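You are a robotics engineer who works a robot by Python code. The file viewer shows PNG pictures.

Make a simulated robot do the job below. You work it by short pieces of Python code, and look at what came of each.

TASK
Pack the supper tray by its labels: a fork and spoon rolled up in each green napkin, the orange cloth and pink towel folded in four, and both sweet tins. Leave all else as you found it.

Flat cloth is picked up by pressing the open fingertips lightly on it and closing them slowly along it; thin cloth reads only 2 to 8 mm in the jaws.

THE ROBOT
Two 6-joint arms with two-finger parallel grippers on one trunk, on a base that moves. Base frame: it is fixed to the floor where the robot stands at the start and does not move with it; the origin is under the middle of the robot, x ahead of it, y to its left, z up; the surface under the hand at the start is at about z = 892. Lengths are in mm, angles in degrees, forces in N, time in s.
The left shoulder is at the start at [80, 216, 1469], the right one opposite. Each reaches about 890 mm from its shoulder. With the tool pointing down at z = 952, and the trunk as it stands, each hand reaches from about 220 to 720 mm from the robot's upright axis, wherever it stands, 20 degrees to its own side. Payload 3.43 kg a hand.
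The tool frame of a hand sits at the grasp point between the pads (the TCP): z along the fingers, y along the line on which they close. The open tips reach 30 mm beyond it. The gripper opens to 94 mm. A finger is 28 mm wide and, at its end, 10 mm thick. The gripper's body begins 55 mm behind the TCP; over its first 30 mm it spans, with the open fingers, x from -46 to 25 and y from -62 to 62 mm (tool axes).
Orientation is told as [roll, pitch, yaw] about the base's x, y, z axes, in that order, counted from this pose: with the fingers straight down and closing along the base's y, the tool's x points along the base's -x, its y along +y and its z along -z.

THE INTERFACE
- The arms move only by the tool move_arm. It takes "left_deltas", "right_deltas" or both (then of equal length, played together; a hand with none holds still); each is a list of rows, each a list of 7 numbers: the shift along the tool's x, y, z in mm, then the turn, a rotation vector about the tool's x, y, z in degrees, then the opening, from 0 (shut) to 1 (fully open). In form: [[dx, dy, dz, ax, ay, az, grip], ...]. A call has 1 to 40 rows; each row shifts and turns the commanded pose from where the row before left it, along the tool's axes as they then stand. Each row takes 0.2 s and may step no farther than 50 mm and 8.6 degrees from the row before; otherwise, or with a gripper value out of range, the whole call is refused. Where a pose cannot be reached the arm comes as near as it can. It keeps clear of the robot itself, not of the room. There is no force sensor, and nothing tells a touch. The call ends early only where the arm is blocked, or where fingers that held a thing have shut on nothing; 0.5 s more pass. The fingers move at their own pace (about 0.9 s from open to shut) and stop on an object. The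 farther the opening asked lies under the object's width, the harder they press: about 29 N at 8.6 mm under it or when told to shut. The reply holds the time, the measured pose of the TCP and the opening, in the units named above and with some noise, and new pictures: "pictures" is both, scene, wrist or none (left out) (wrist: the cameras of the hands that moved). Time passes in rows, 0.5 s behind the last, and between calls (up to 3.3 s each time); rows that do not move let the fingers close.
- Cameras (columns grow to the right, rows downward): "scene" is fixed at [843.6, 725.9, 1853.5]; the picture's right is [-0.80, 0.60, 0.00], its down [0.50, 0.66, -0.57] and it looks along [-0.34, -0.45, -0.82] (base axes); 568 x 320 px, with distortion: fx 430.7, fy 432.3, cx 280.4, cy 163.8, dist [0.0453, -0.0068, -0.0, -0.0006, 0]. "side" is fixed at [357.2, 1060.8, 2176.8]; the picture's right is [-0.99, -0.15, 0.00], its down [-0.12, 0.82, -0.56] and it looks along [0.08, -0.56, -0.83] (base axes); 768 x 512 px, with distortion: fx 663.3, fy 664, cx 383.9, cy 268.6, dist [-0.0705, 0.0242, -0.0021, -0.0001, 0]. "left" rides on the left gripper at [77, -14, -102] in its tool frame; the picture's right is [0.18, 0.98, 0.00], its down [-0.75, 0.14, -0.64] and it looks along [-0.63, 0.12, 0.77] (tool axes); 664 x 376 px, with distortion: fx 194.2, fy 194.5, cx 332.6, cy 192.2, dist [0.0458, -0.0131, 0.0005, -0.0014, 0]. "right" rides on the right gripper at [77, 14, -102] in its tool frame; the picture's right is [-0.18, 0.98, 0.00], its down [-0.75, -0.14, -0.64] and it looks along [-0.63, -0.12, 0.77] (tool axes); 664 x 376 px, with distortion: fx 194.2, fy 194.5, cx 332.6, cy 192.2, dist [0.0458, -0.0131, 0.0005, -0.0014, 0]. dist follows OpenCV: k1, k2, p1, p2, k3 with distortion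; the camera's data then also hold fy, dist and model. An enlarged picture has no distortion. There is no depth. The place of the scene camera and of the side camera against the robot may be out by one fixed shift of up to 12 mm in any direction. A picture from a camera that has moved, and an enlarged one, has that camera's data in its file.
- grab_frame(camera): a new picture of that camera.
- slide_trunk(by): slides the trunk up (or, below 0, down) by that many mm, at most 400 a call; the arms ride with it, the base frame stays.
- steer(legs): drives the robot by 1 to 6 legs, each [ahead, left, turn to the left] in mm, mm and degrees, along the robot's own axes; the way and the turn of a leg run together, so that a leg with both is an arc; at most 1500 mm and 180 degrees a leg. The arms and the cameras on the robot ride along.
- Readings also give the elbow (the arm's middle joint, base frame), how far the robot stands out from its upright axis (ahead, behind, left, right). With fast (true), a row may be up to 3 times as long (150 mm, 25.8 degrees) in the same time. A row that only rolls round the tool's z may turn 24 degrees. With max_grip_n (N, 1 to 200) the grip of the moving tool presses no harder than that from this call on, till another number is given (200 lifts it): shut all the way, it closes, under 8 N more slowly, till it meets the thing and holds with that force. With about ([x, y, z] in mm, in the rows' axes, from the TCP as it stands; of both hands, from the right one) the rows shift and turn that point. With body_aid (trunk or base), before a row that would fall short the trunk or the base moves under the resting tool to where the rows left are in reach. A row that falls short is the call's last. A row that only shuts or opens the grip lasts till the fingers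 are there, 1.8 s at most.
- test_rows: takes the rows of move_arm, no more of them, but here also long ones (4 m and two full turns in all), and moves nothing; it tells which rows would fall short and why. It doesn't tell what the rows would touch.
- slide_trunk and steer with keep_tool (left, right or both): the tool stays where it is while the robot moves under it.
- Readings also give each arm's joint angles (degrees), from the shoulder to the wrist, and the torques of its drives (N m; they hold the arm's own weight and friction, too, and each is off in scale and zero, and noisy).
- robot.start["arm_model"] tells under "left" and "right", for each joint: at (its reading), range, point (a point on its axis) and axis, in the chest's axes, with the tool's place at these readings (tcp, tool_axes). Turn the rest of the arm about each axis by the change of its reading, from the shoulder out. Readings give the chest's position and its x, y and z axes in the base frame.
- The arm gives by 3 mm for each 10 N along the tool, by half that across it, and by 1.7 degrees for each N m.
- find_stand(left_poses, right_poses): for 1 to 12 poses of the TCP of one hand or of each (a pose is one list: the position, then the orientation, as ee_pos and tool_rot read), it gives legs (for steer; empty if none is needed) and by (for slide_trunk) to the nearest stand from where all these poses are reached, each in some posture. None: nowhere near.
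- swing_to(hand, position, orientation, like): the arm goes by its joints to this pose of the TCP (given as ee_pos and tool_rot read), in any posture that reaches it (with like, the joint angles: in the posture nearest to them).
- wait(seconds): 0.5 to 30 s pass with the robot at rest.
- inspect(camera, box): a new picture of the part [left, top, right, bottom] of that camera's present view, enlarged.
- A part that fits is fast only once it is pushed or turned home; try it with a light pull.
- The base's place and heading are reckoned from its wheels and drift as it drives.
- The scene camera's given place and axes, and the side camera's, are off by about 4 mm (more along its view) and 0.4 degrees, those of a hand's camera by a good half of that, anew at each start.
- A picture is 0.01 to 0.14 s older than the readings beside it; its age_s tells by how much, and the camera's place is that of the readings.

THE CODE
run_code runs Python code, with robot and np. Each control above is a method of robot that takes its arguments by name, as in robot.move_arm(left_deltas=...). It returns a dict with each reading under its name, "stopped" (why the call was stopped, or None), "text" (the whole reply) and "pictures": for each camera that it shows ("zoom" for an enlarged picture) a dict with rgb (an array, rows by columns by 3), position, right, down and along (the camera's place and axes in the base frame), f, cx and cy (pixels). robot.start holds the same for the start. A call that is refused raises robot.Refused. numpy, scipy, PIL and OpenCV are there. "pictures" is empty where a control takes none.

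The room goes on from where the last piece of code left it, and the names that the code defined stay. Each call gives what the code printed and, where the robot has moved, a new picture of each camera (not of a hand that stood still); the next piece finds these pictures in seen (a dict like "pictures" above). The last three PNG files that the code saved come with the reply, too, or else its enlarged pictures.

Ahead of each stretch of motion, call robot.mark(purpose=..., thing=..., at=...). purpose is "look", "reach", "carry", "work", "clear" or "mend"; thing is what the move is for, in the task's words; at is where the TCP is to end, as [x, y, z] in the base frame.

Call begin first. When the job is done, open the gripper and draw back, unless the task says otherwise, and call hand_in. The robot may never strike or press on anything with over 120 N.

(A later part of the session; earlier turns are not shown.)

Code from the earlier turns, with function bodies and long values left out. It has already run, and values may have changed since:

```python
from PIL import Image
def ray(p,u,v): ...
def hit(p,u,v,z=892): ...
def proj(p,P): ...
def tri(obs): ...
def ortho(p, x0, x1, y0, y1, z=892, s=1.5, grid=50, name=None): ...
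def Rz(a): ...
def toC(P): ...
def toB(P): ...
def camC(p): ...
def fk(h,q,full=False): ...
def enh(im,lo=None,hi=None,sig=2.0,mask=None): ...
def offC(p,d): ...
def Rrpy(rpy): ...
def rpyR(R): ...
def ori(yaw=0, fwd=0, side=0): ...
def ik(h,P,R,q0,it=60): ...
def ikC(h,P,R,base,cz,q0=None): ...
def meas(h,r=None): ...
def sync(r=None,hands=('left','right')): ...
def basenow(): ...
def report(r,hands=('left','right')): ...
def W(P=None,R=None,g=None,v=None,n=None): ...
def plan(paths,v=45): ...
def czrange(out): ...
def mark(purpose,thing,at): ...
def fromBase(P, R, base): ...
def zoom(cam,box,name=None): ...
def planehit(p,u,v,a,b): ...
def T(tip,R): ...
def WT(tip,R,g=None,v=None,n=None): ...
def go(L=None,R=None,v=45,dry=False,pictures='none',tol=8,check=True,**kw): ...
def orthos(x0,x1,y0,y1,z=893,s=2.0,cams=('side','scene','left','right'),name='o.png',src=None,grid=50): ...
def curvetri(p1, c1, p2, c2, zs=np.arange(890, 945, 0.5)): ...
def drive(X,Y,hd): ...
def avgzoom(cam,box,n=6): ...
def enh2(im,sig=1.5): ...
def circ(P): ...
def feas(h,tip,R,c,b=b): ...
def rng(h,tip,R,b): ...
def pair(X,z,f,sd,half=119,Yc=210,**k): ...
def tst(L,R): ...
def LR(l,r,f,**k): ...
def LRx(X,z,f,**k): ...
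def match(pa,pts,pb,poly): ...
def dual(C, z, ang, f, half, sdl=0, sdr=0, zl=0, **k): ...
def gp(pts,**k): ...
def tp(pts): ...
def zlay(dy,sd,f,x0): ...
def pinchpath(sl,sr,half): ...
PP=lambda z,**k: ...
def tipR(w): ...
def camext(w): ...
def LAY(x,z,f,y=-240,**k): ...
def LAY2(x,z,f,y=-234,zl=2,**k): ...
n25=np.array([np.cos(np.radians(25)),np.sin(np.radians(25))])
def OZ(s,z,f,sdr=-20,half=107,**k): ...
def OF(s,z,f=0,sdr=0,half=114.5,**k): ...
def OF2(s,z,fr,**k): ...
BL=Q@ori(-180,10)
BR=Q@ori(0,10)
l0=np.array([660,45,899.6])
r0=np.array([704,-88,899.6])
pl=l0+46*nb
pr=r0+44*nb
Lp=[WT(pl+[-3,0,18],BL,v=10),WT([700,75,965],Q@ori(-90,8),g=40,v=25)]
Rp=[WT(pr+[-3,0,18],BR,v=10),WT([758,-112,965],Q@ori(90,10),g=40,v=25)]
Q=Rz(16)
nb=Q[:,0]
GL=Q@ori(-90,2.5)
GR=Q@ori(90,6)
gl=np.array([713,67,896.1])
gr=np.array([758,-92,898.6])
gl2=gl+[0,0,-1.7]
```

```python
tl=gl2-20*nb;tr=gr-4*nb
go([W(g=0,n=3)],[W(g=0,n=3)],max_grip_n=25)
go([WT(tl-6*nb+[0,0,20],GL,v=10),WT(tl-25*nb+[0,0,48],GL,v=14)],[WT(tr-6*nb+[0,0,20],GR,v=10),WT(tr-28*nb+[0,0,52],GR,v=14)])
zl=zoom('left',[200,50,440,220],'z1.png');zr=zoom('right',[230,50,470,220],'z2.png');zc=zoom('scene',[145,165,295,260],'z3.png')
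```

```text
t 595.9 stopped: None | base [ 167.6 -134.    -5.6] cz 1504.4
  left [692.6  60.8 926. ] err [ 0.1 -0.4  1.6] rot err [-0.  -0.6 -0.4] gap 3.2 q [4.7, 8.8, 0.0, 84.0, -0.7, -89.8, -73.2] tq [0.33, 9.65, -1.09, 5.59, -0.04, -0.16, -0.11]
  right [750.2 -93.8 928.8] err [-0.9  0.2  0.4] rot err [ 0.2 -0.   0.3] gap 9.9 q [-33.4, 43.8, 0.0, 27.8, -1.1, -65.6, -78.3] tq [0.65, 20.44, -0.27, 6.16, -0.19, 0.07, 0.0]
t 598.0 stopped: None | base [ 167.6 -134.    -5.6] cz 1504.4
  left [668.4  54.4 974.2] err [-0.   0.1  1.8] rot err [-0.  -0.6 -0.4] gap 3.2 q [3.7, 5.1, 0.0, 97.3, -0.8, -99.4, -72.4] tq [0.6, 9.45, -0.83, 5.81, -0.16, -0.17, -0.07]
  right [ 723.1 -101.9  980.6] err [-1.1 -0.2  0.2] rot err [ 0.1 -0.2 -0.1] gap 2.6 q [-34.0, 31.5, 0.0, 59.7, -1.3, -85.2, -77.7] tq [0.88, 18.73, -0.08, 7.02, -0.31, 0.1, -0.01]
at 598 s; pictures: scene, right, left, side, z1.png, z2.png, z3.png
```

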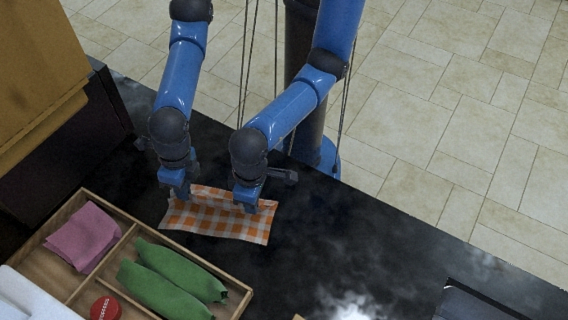

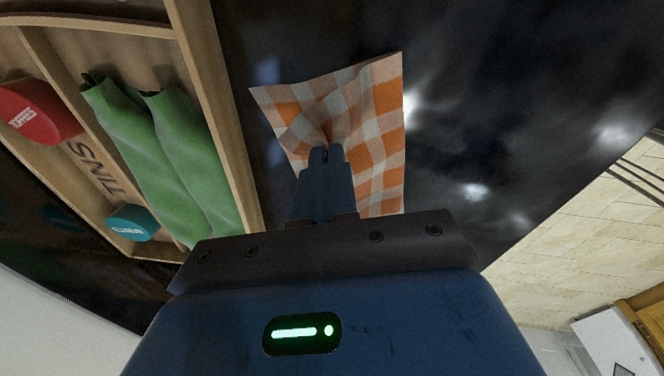

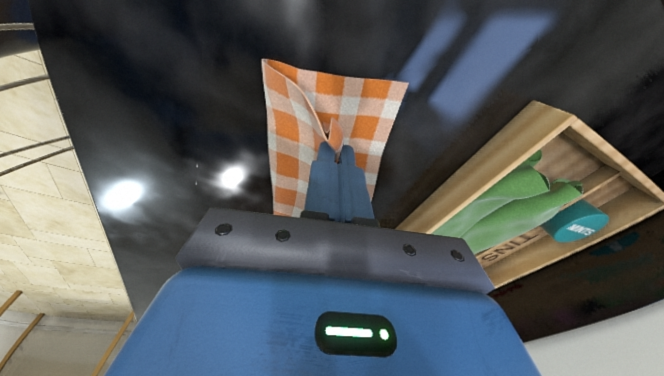

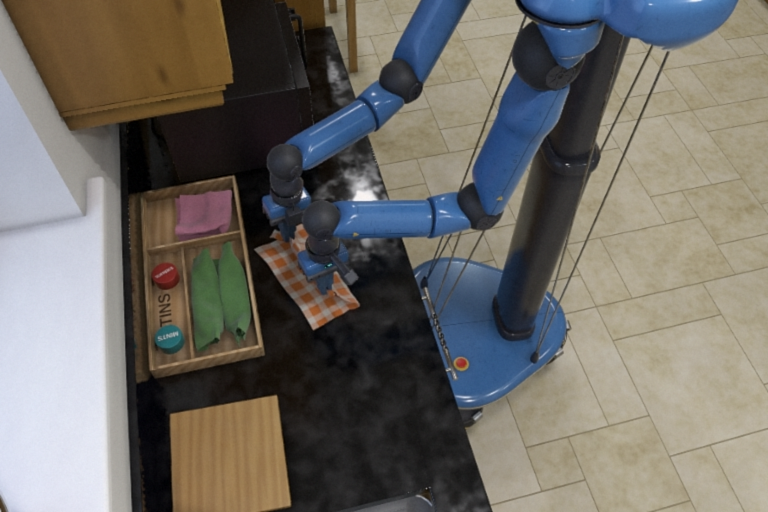

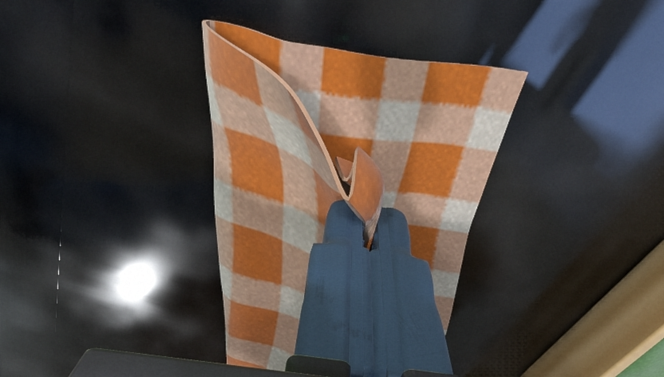

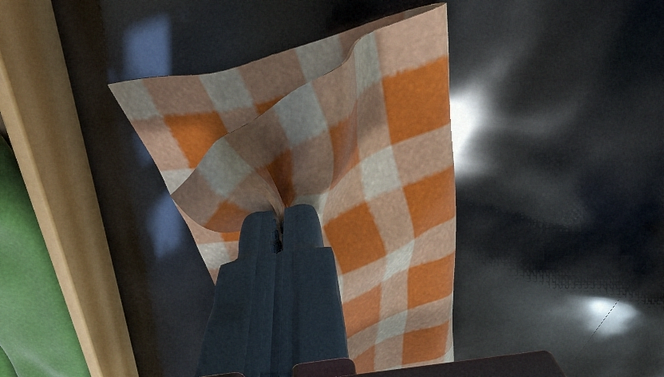

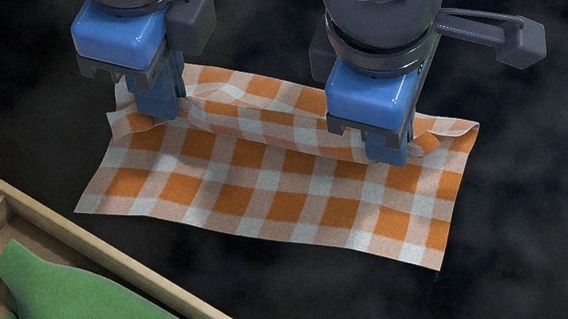

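```python
def FL(dl,dr,z,f,**k): return WT([*(tl-dl*nb)[:2],z],Q@ori(-90,f),**k),WT([*(tr-dr*nb)[:2],z+4],Q@ori(90,f),**k)
p=[FL(80,92,966,10,v=18),FL(135,155,945,18,v=18),FL(172,196,910,24,v=14),FL(174,198,910,24,g=30,n=4),FL(192,214,930,22,g=32,v=14),FL(130,150,965,8,g=32,v=28)]
print(tp(p));gp(p)
orthos(460,840,-230,150,894,2.4,['side','scene','left','right'],'o1.png',50)
```

```text
every row is in reach
t 604.5 stopped: None | base [ 167.7 -134.    -5.6] cz 1504.4
  left [567.1  24.8 994.3] err [ 2.3  0.3 -0.4] rot err [-0.1 -0.2 -0.3] gap 32.8 q [-4.7, -12.7, 0.0, 119.3, -3.6, -99.0, -64.5] tq [-0.05, 4.19, -1.3, 5.95, -0.02, -0.01, -0.08]
  right [ 606.2 -135.9  997.2] err [ 0.3 -0.3 -1.5] rot err [-0.2 -0.1 -0.1] gap 33.0 q [-37.8, 9.6, 0.0, 95.5, -2.4, -97.4, -74.4] tq [0.45, 12.22, -0.09, 7.27, -0.07, 0.08, 0.02]
at 605 s; pictures: scene, right, left, side, o1.png
```

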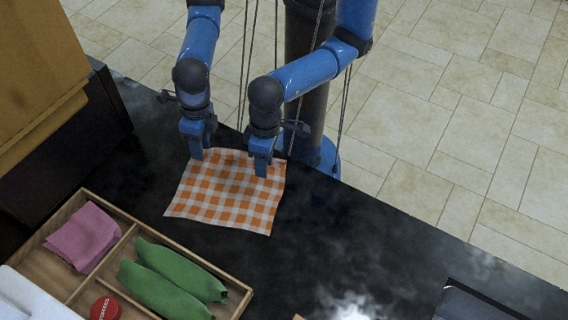

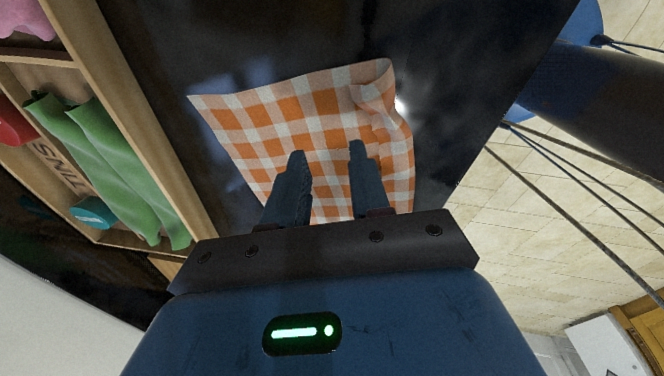

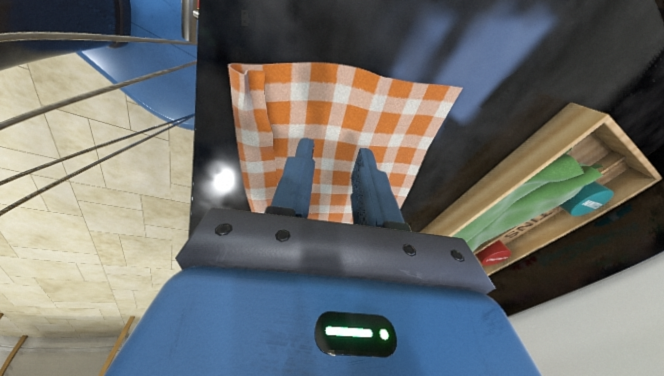

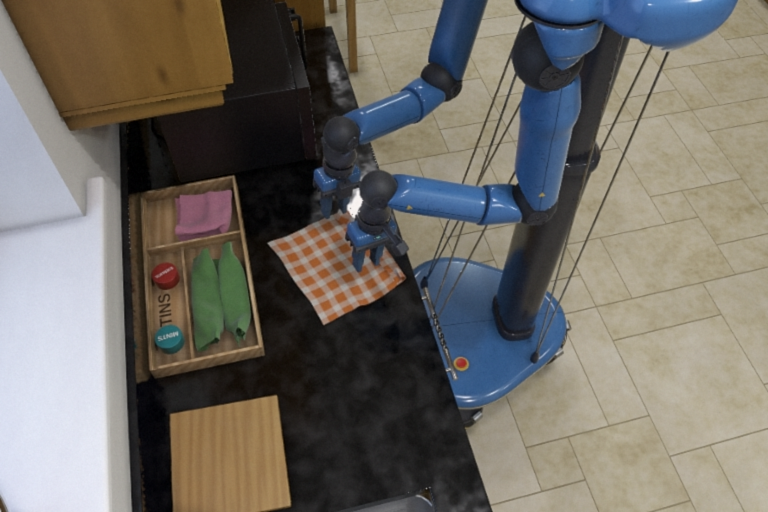

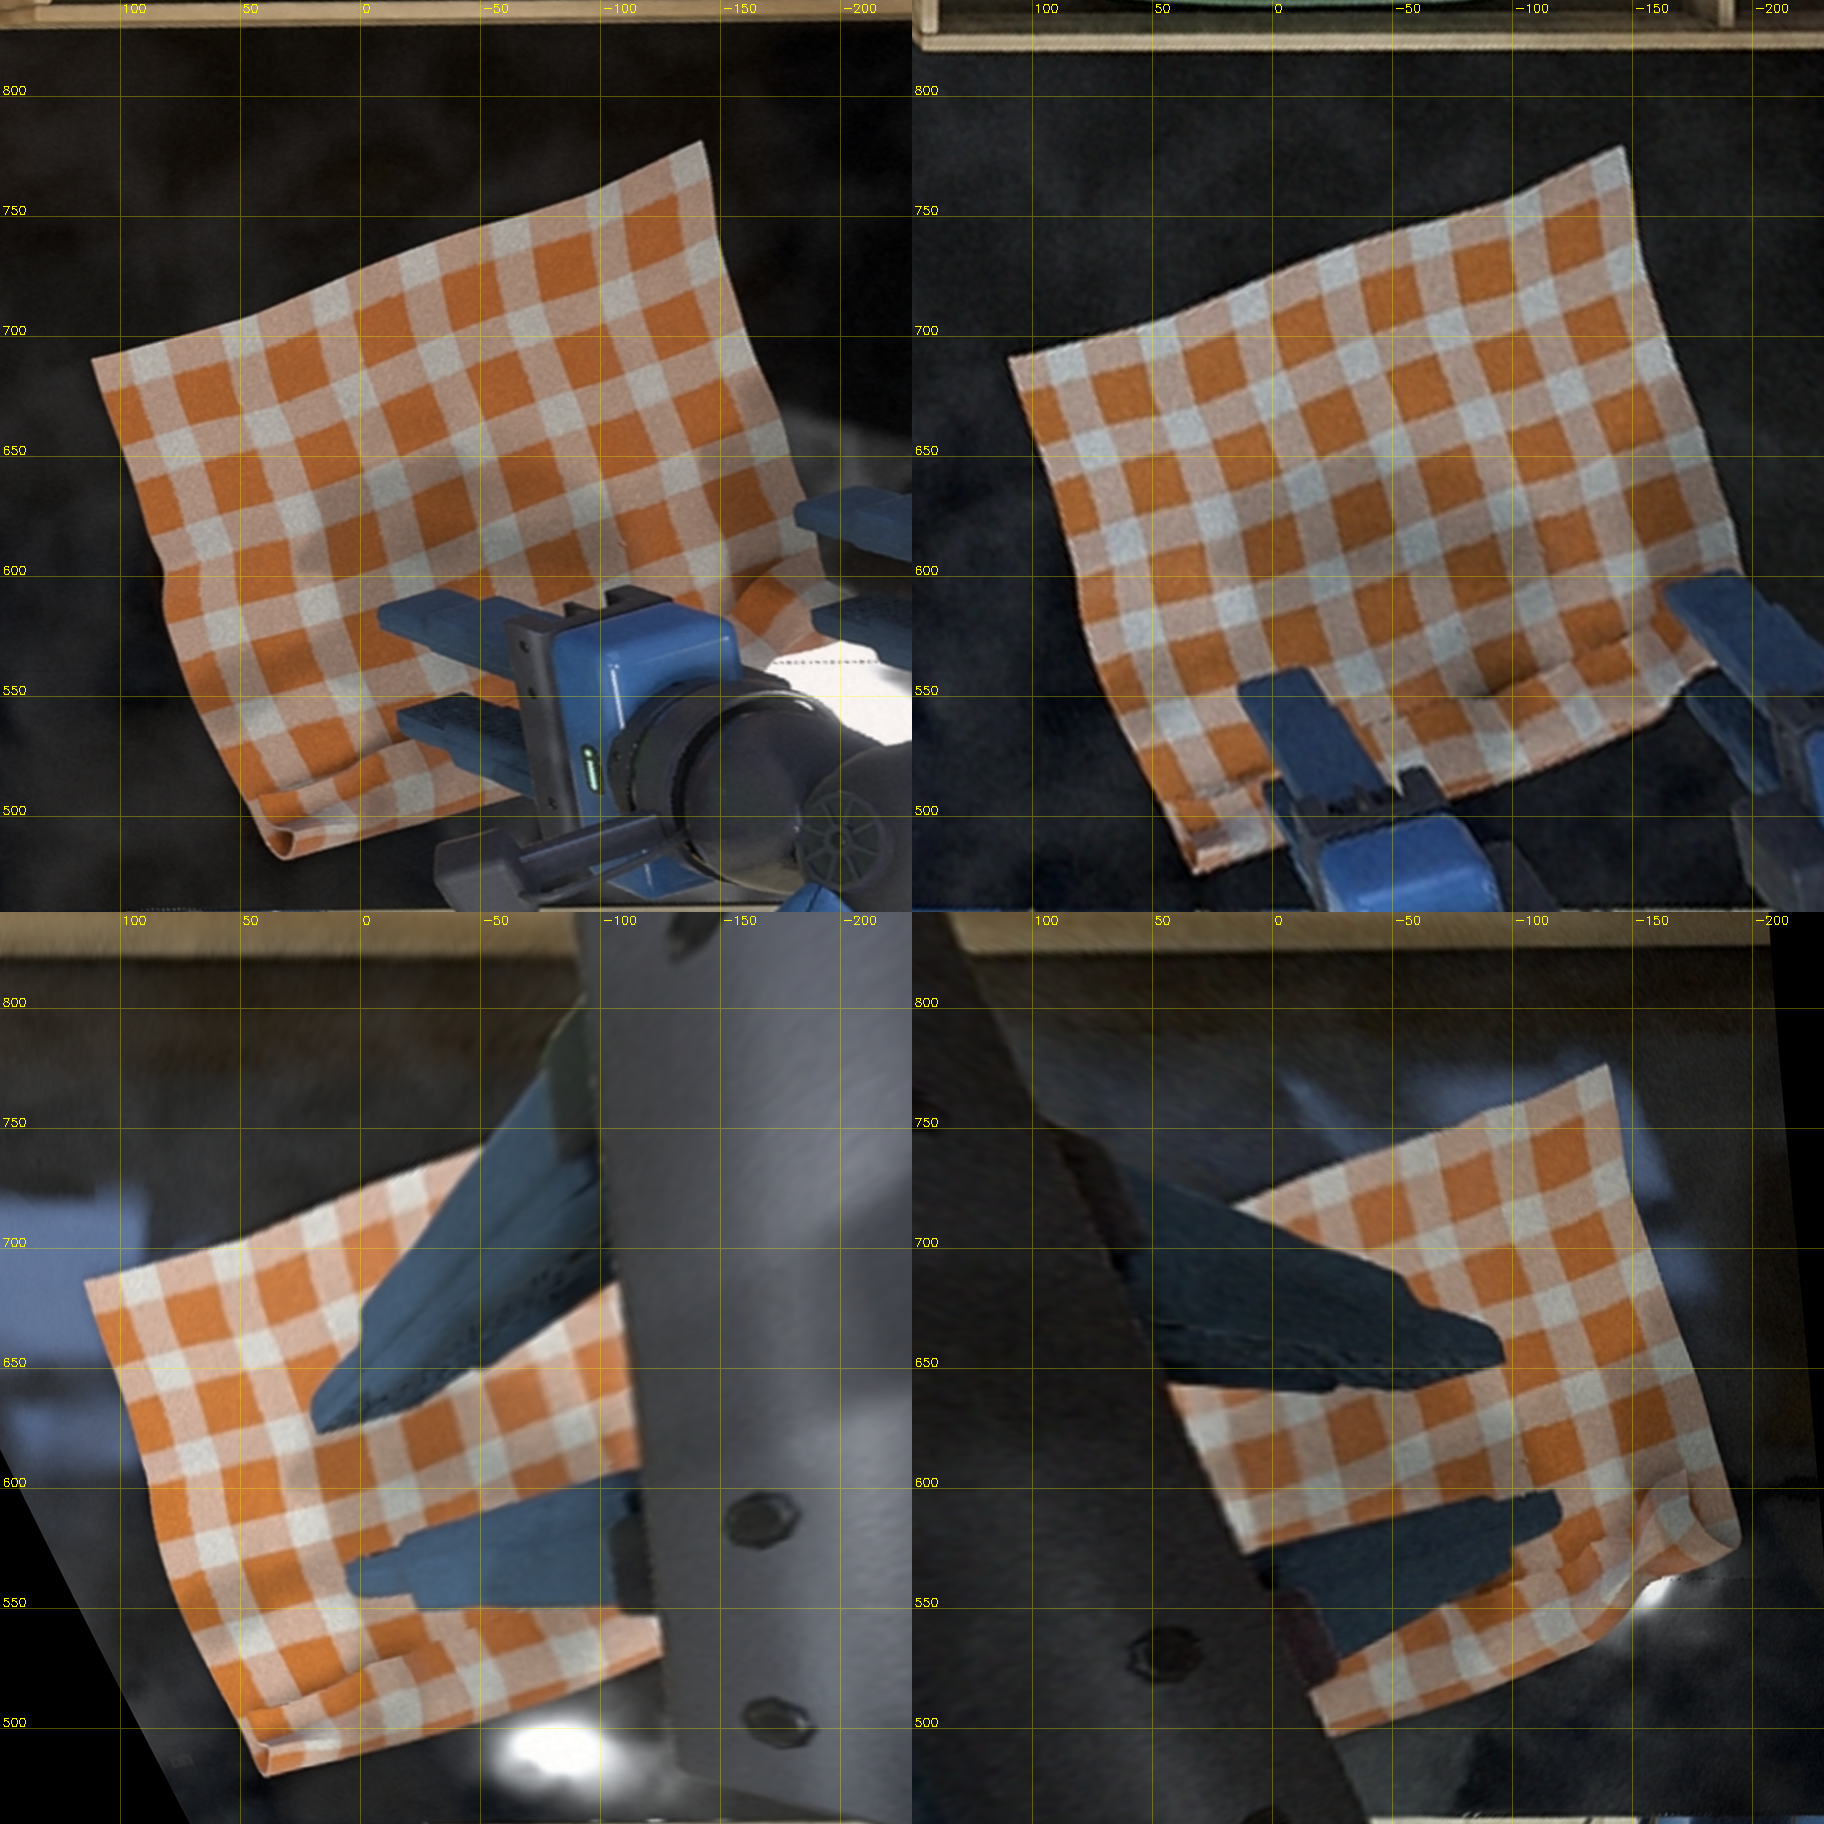

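```python
Q=Rz(19.5);nb=Q[:,0]
ML=Q@ori(-90);MR=Q@ori(90)
ml=np.array([563.6,56.5,891.4]);mr=np.array([638,-153.5,891.9])
mark('reach','orange cloth',(601,-48,922))
go([WT(ml+[0,0,28],ML,g=40,v=25),WT(ml,ML,g=40,v=11)],[WT(mr+[0,0,28],MR,g=40,v=25),WT(mr,MR,g=40,v=11)])
zl=zoom('left',[130,60,560,230],'z1.png');zr=zoom('right',[110,60,540,230],'z2.png')
```

```text
t 606.1 stopped: None | base [ 167.6 -134.    -5.7] cz 1504.7
  left [564.3  56.9 923.8] err [0.7 0.4 2.4] rot err [ 0.  -0.4 -0.3] gap 39.7 q [4.0, -9.8, 0.0, 104.1, 0.0, -94.0, -69.0] tq [0.08, 3.83, -1.14, 4.0, 0.1, -0.13, -0.08]
  right [ 636.9 -154.1  923.6] err [-1.1 -0.6  1.7] rot err [-0.  -0.2  0.1] gap 40.0 q [-32.8, 17.4, 0.0, 71.6, -0.1, -89.0, -82.6] tq [0.13, 12.37, 0.02, 5.08, 0.02, -0.04, 0.0]
at 606 s; pictures: scene, right, left, side, z1.png, z2.png
```

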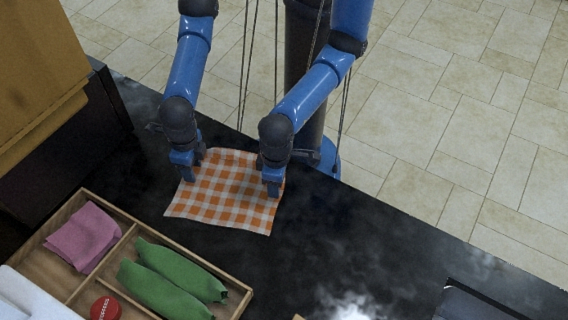

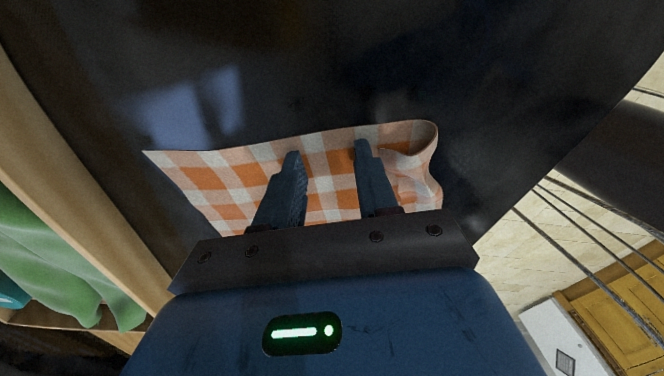

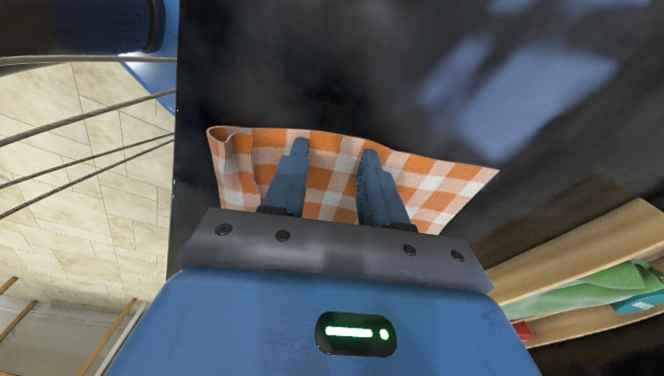

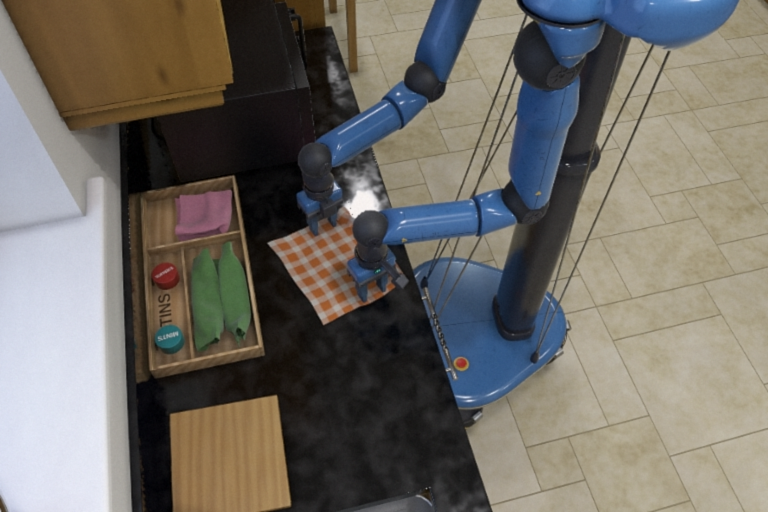

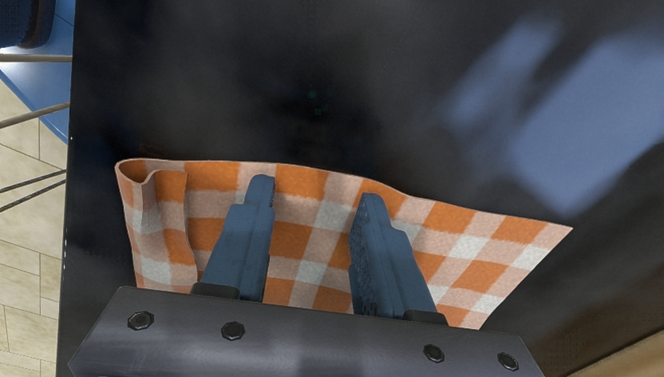

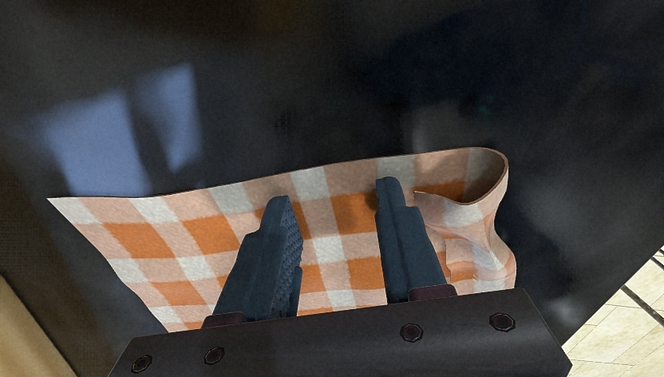

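```python
mark('work','orange cloth',(740,14,1065))
go([W(g=0,n=4)],[W(g=0,n=4)],max_grip_n=6)
r=go([W(g=0,n=2)],[W(g=0,n=2)],max_grip_n=25)
assert meas('left',r)[2]>0 or True
cm=(ml+mr)[:2]/2;hf=np.linalg.norm(ml-mr)/2;print(cm,hf)
p=[dual(cm,925,19.5,0,hf,v=14),dual(cm+[15,8],1000,20,8,hf,v=22),dual(cm+[50,22],1045,22,22,hf,v=22),dual((752,18),1035,25,38,hf,v=22)]
print(tp(p));gp(p)
zl=zoom('left',[200,40,460,220],'z1.png');zr=zoom('right',[200,40,460,220],'z2.png');zc=zoom('scene',[135,160,295,265],'z3.png')
```

```text
t 611.5 stopped: None | base [ 167.6 -134.    -5.6] cz 1504.5
  left [564.9  56.7 923.8] err [1.3 0.2 2.4] rot err [ 0.2 -0.6 -0.4] gap 4.2 q [3.8, -10.0, 0.0, 104.4, -0.2, -93.9, -68.9] tq [-0.27, 3.8, -1.23, 4.39, 0.11, -0.08, -0.04]
  right [ 637.4 -153.7  923.5] err [-0.6 -0.2  1.6] rot err [ 0.  -0.3  0.1] gap 2.6 q [-32.9, 17.3, 0.0, 71.9, -0.2, -89.0, -82.6] tq [0.23, 11.3, -0.05, 5.31, -0.09, -0.15, 0.01]
t 612.0 stopped: None | base [ 167.6 -134.    -5.6] cz 1504.5
  left [565.3  56.9 923.7] err [1.7 0.4 2.3] rot err [-0.  -0.2 -0.4] gap 2.2 q [4.0, -9.7, 0.0, 104.1, 0.0, -94.2, -69.1] tq [-0.15, 3.3, -1.1, 4.39, 0.18, 0.02, -0.06]
  right [ 637.6 -153.5  923.5] err [-0.4 -0.   1.6] rot err [-0.3 -0.1  0.1] gap 2.2 q [-32.9, 17.6, 0.0, 71.6, -0.3, -89.2, -82.5] tq [0.28, 12.11, -0.08, 5.49, -0.01, -0.12, 0.01]
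Traceback (most recent call last):
  File "code244", line 4, in <module>
    assert meas('left',r)[2]>0 or True
           ~~~~~~~~~~~~~~^^^
IndexError: tuple index out of range
at 612 s; pictures: scene, right, left, side
```

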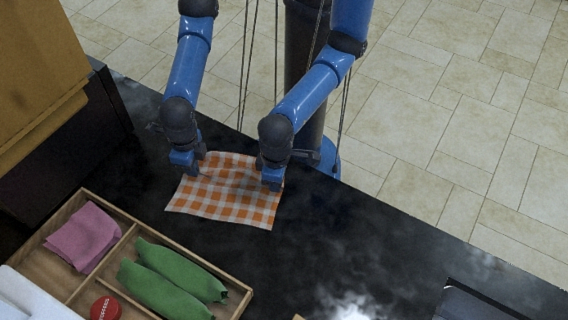

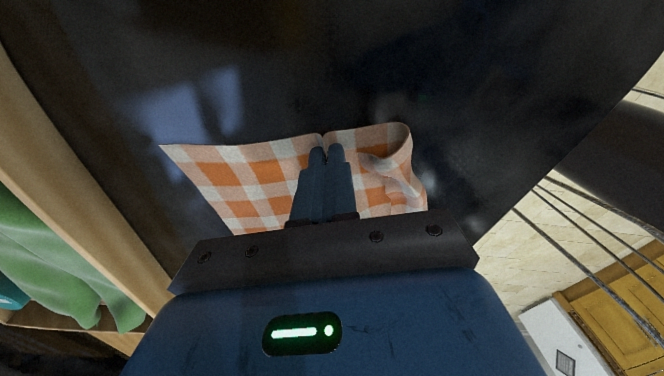

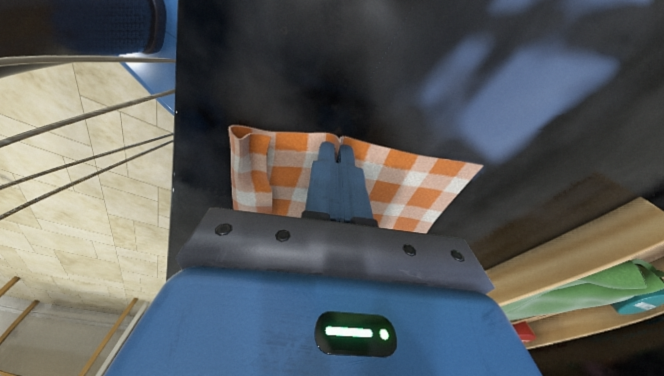

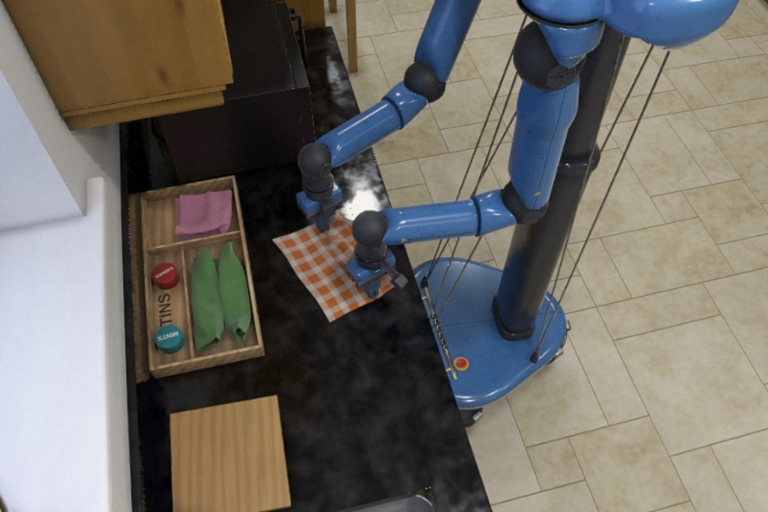

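```python
cm=(ml+mr)[:2]/2;hf=np.linalg.norm(ml-mr)/2;print(cm,hf)
p=[dual(cm,925,19.5,0,hf,v=14),dual(cm+[15,8],995,20,10,hf,v=22),dual(cm+[50,22],1045,22,24,hf,v=22),dual((752,18),1038,25,38,hf,v=22)]
print(tp(p));gp(p)
zl=zoom('left',[200,40,460,220],'z1.png');zr=zoom('right',[200,40,460,220],'z2.png');zc=zoom('scene',[135,160,295,265],'z3.png')
```

```text
[600.8 -48.5] 111.39525348954506
every row is in reach
t 615.8 stopped: None | base [ 167.6 -134.    -5.6] cz 1504.4
  left [ 688.7  111.  1062.9] err [ 0.5 -0.2  1.3] rot err [-0.  -0.2  0. ] gap 2.4 q [4.2, -6.6, 0.0, 118.5, -16.4, -77.2, -64.7] tq [-0.04, 6.33, -1.03, 6.88, -0.23, 0.56, -0.06]
  right [ 781.   -91.2 1061.5] err [-1.3 -0.4 -0.1] rot err [0.1 0.3 0. ] gap 2.2 q [-32.1, 22.8, 0.0, 80.9, -0.7, -65.8, -88.6] tq [0.17, 16.36, -0.17, 8.17, -0.08, 0.64, 0.03]
at 616 s; pictures: scene, right, left, side, z1.png, z2.png, z3.png
```

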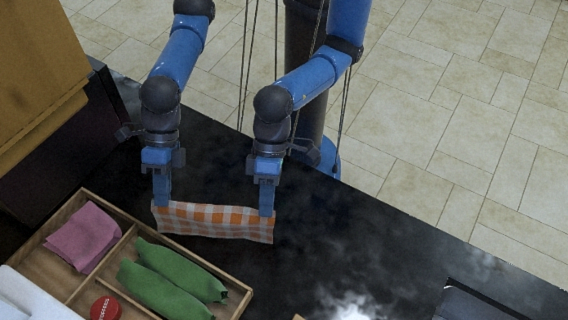

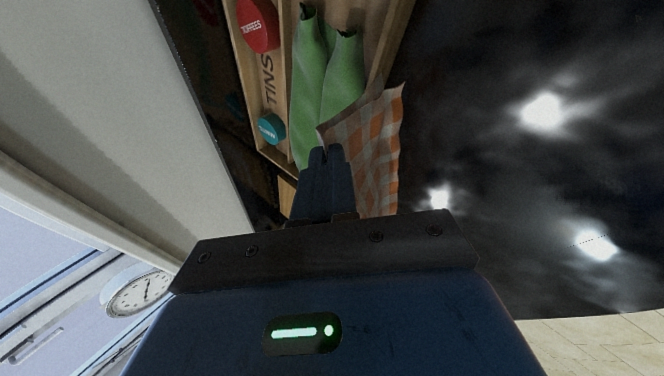

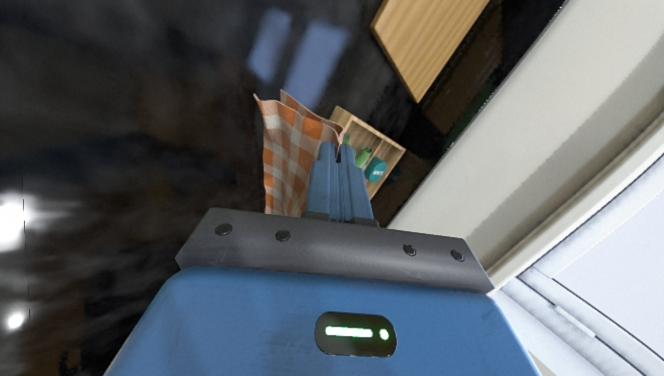

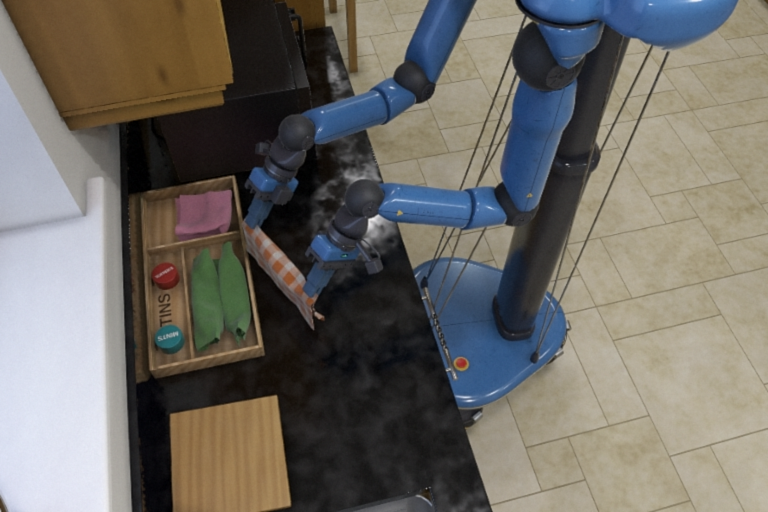

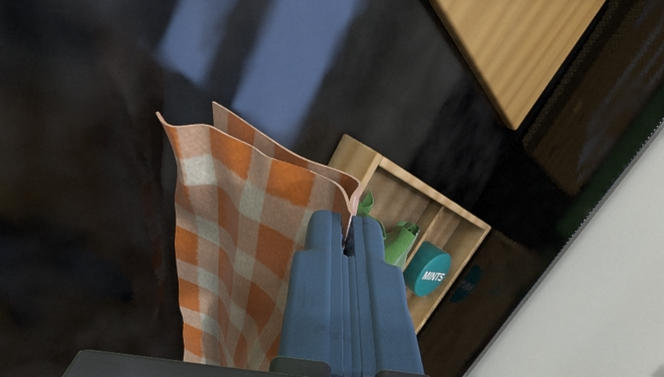

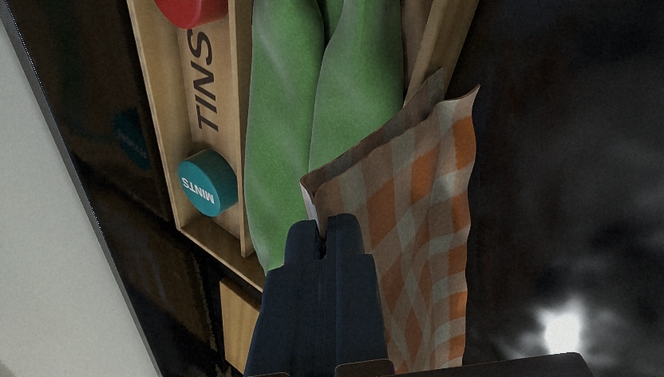

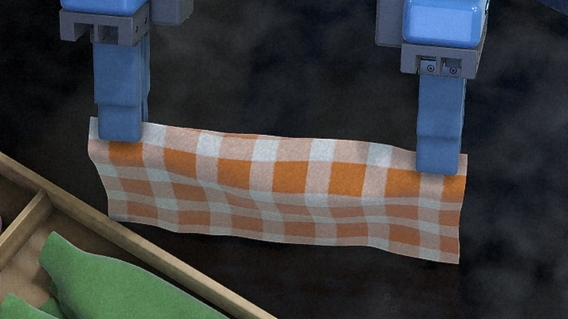

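```python
c2=np.array([752,18.])
def OL(s,z,f,**k): return dual(c2+s*n25,z,25,f,hf,**k)
p=[OL(-6,1014,40,v=14),OL(-40,1003,42,v=14),OL(-80,981,44,v=15),OL(-116,946,45,v=15),OL(-140,915,45,v=12),OL(-146,906.5,45,v=6)]
print(tp(p));gp(p)
zl=zoom('left',[200,40,500,220],'z1.png');zr=zoom('right',[170,40,460,220],'z2.png');zc=zoom('scene',[150,160,300,255],'z3.png')
```

```text
every row is in reach
t 623.8 stopped: None | base [ 167.6 -134.    -5.6] cz 1504.4
  left [554.2  48.7 928.4] err [0.8 0.4 0.7] rot err [-0.1 -0.2  0. ] gap 2.4 q [-21.5, -27.6, 0.0, 107.3, -42.2, -56.4, -20.8] tq [0.52, -0.72, -1.01, 6.36, -0.45, 0.25, -0.14]
  right [ 645.7 -153.5  927.6] err [-1.8  0.2 -0.1] rot err [ 0.1  0.3 -0.1] gap 2.2 q [-33.0, -4.0, 0.0, 88.5, -2.3, -39.8, -86.5] tq [0.27, 8.39, -0.16, 7.51, -0.04, 0.88, -0.05]
at 624 s; pictures: scene, right, left, side, z1.png, z2.png, z3.png
```

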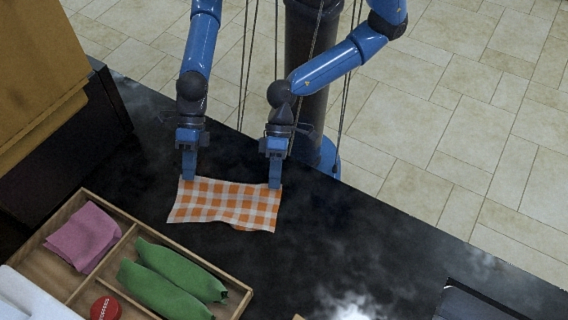

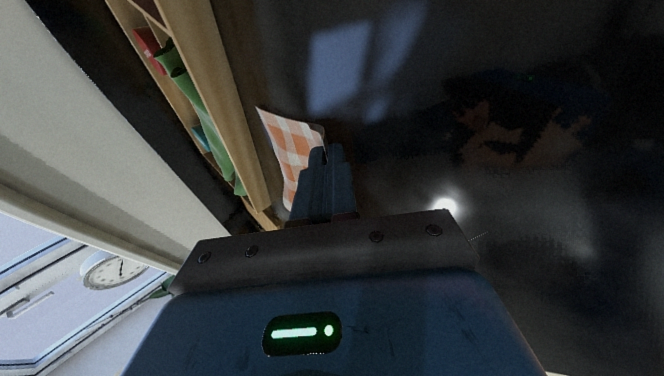

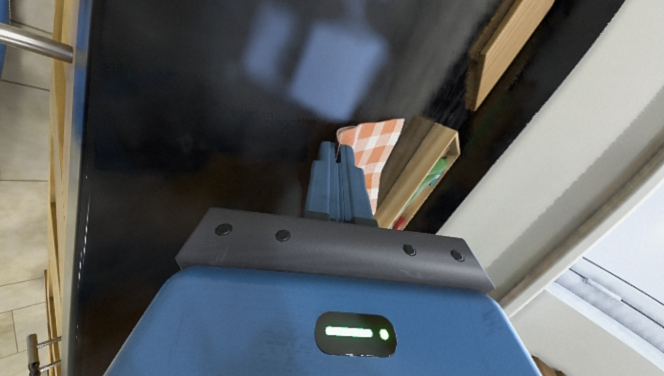

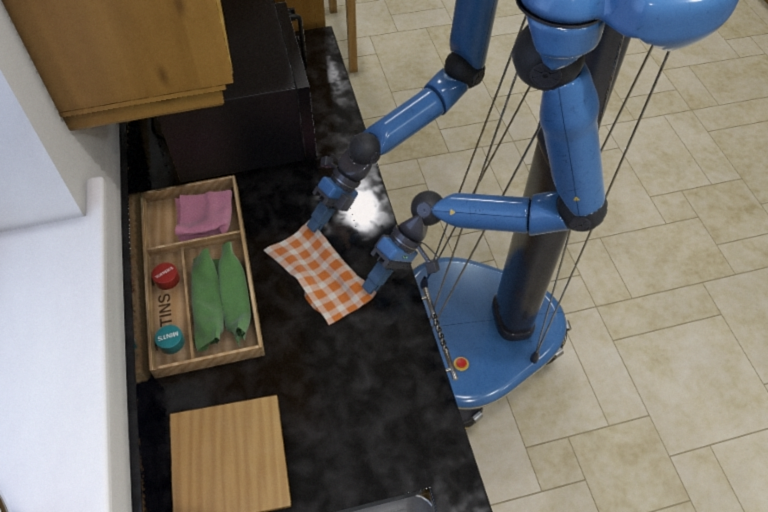

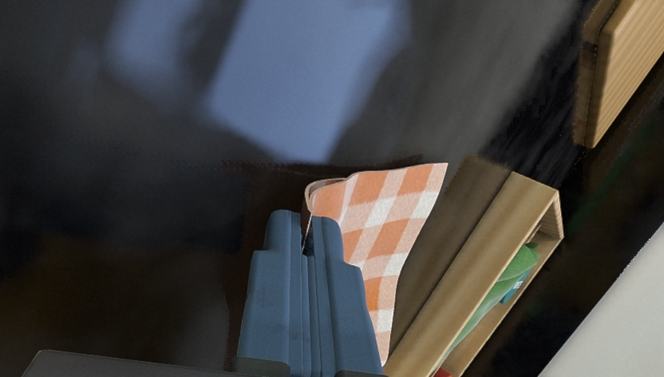

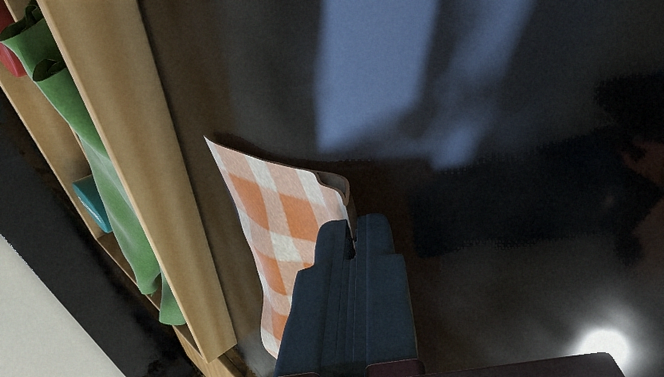

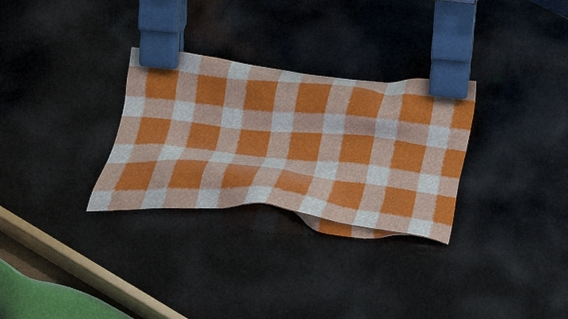

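```python
zs=zoom('side',[258,225,378,330],'z1.png');zc=zoom('scene',[160,200,280,245],'z2.png');zl=zoom('left',[335,105,425,220],'z3.png')
```

```text
at 624 s; pictures: z1.png, z2.png, z3.png
```

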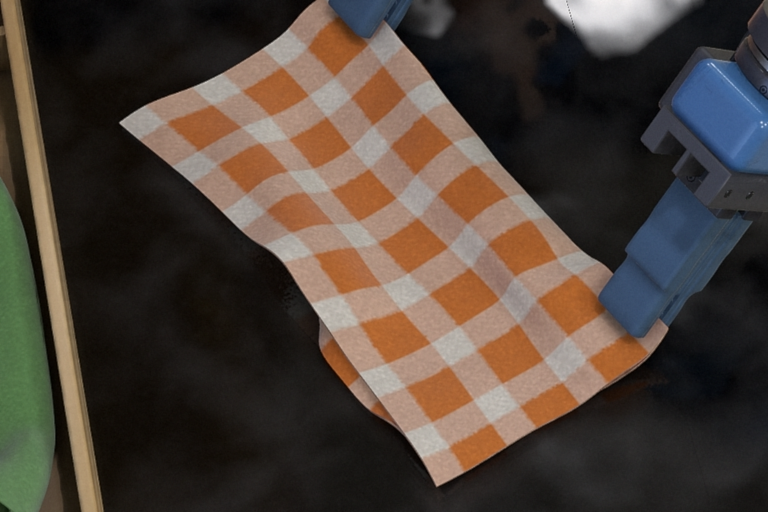

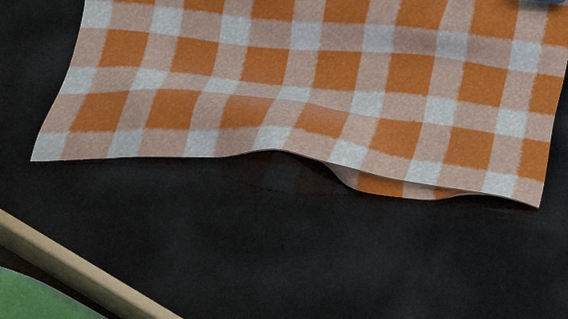

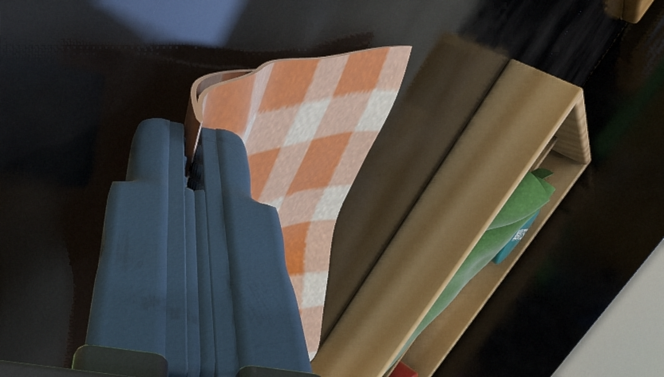

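```python
def br(z,name,gm=0.6): Image.fromarray((255*(z['rgb']/255.)**gm).astype(np.uint8)).save(name)
br(zoom('right',[245,95,335,145]),'z1.png');br(zoom('left',[330,108,420,158]),'z2.png');br(zoom('side',[300,285,385,335]),'z3.png')
```

```text
at 624 s; pictures: z1.png, z2.png, z3.png
```

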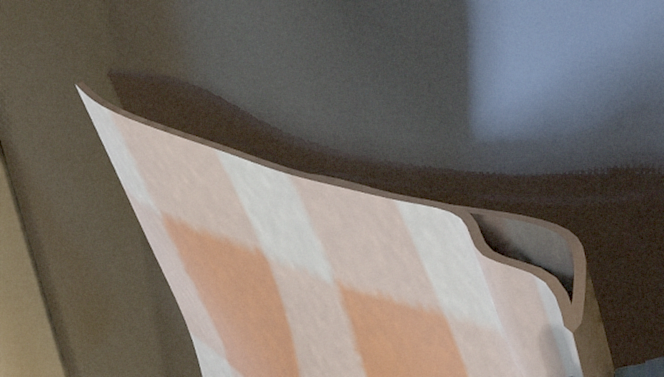

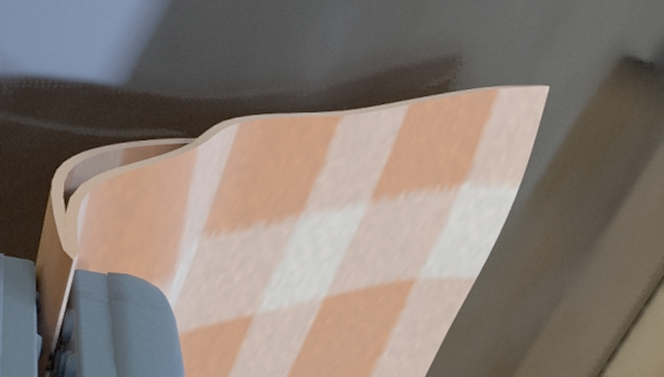

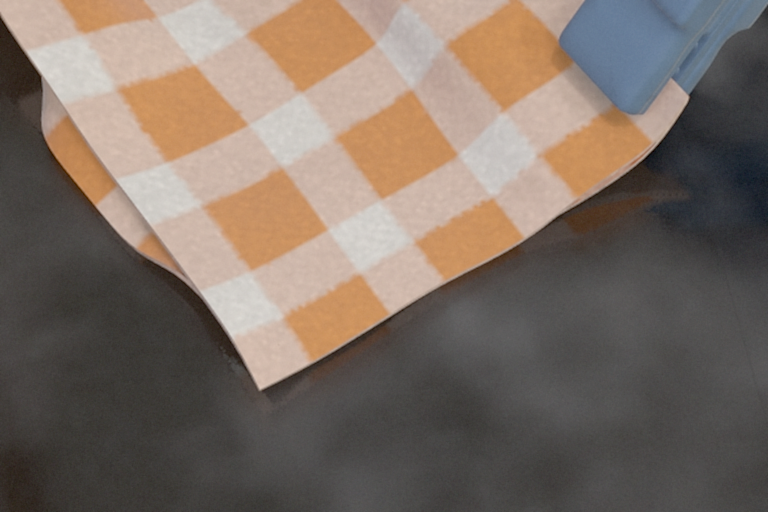

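```python
mark('mend','orange cloth',(703,-5,932))
p=[OL(-160,950,36,v=18),OL(-180,1005,27,v=20),OL(-192,1032,22,v=16),OL(-182,1013,19,v=12),OL(-148,1003,15,v=14),OL(-110,981,10,v=15),OL(-76,946,5,v=15),OL(-58,915,3,v=12),OL(-54,902,3,v=7)]
print(tp(p));gp(p)
zs=zoom('side',[258,215,388,335],'z1.png');br(zoom('right',[290,80,480,190]),'z2.png',.8);br(zoom('left',[180,80,370,190]),'z3.png',.8)
```

```text
every row is in reach
t 629.7 stopped: None | base [ 167.6 -134.    -5.6] cz 1504.5
  left [655.1  96.1 934. ] err [0.5 0.6 2. ] rot err [ 0.4 -0.5 -0.2] gap 2.4 q [9.5, 2.8, 0.0, 92.7, -1.5, -92.4, -68.9] tq [-0.45, 8.14, -1.06, 6.25, 0.05, 0.04, 0.01]
  right [ 747.5 -105.6  933.8] err [-1.2  0.8  1.8] rot err [-0.1 -0.4 -0.1] gap 2.2 q [-32.2, 43.8, 0.0, 28.8, -0.3, -69.3, -88.5] tq [0.44, 18.54, -0.11, 5.5, -0.1, 0.08, 0.04]
at 630 s; pictures: scene, right, left, side, z1.png, z2.png, z3.png
```

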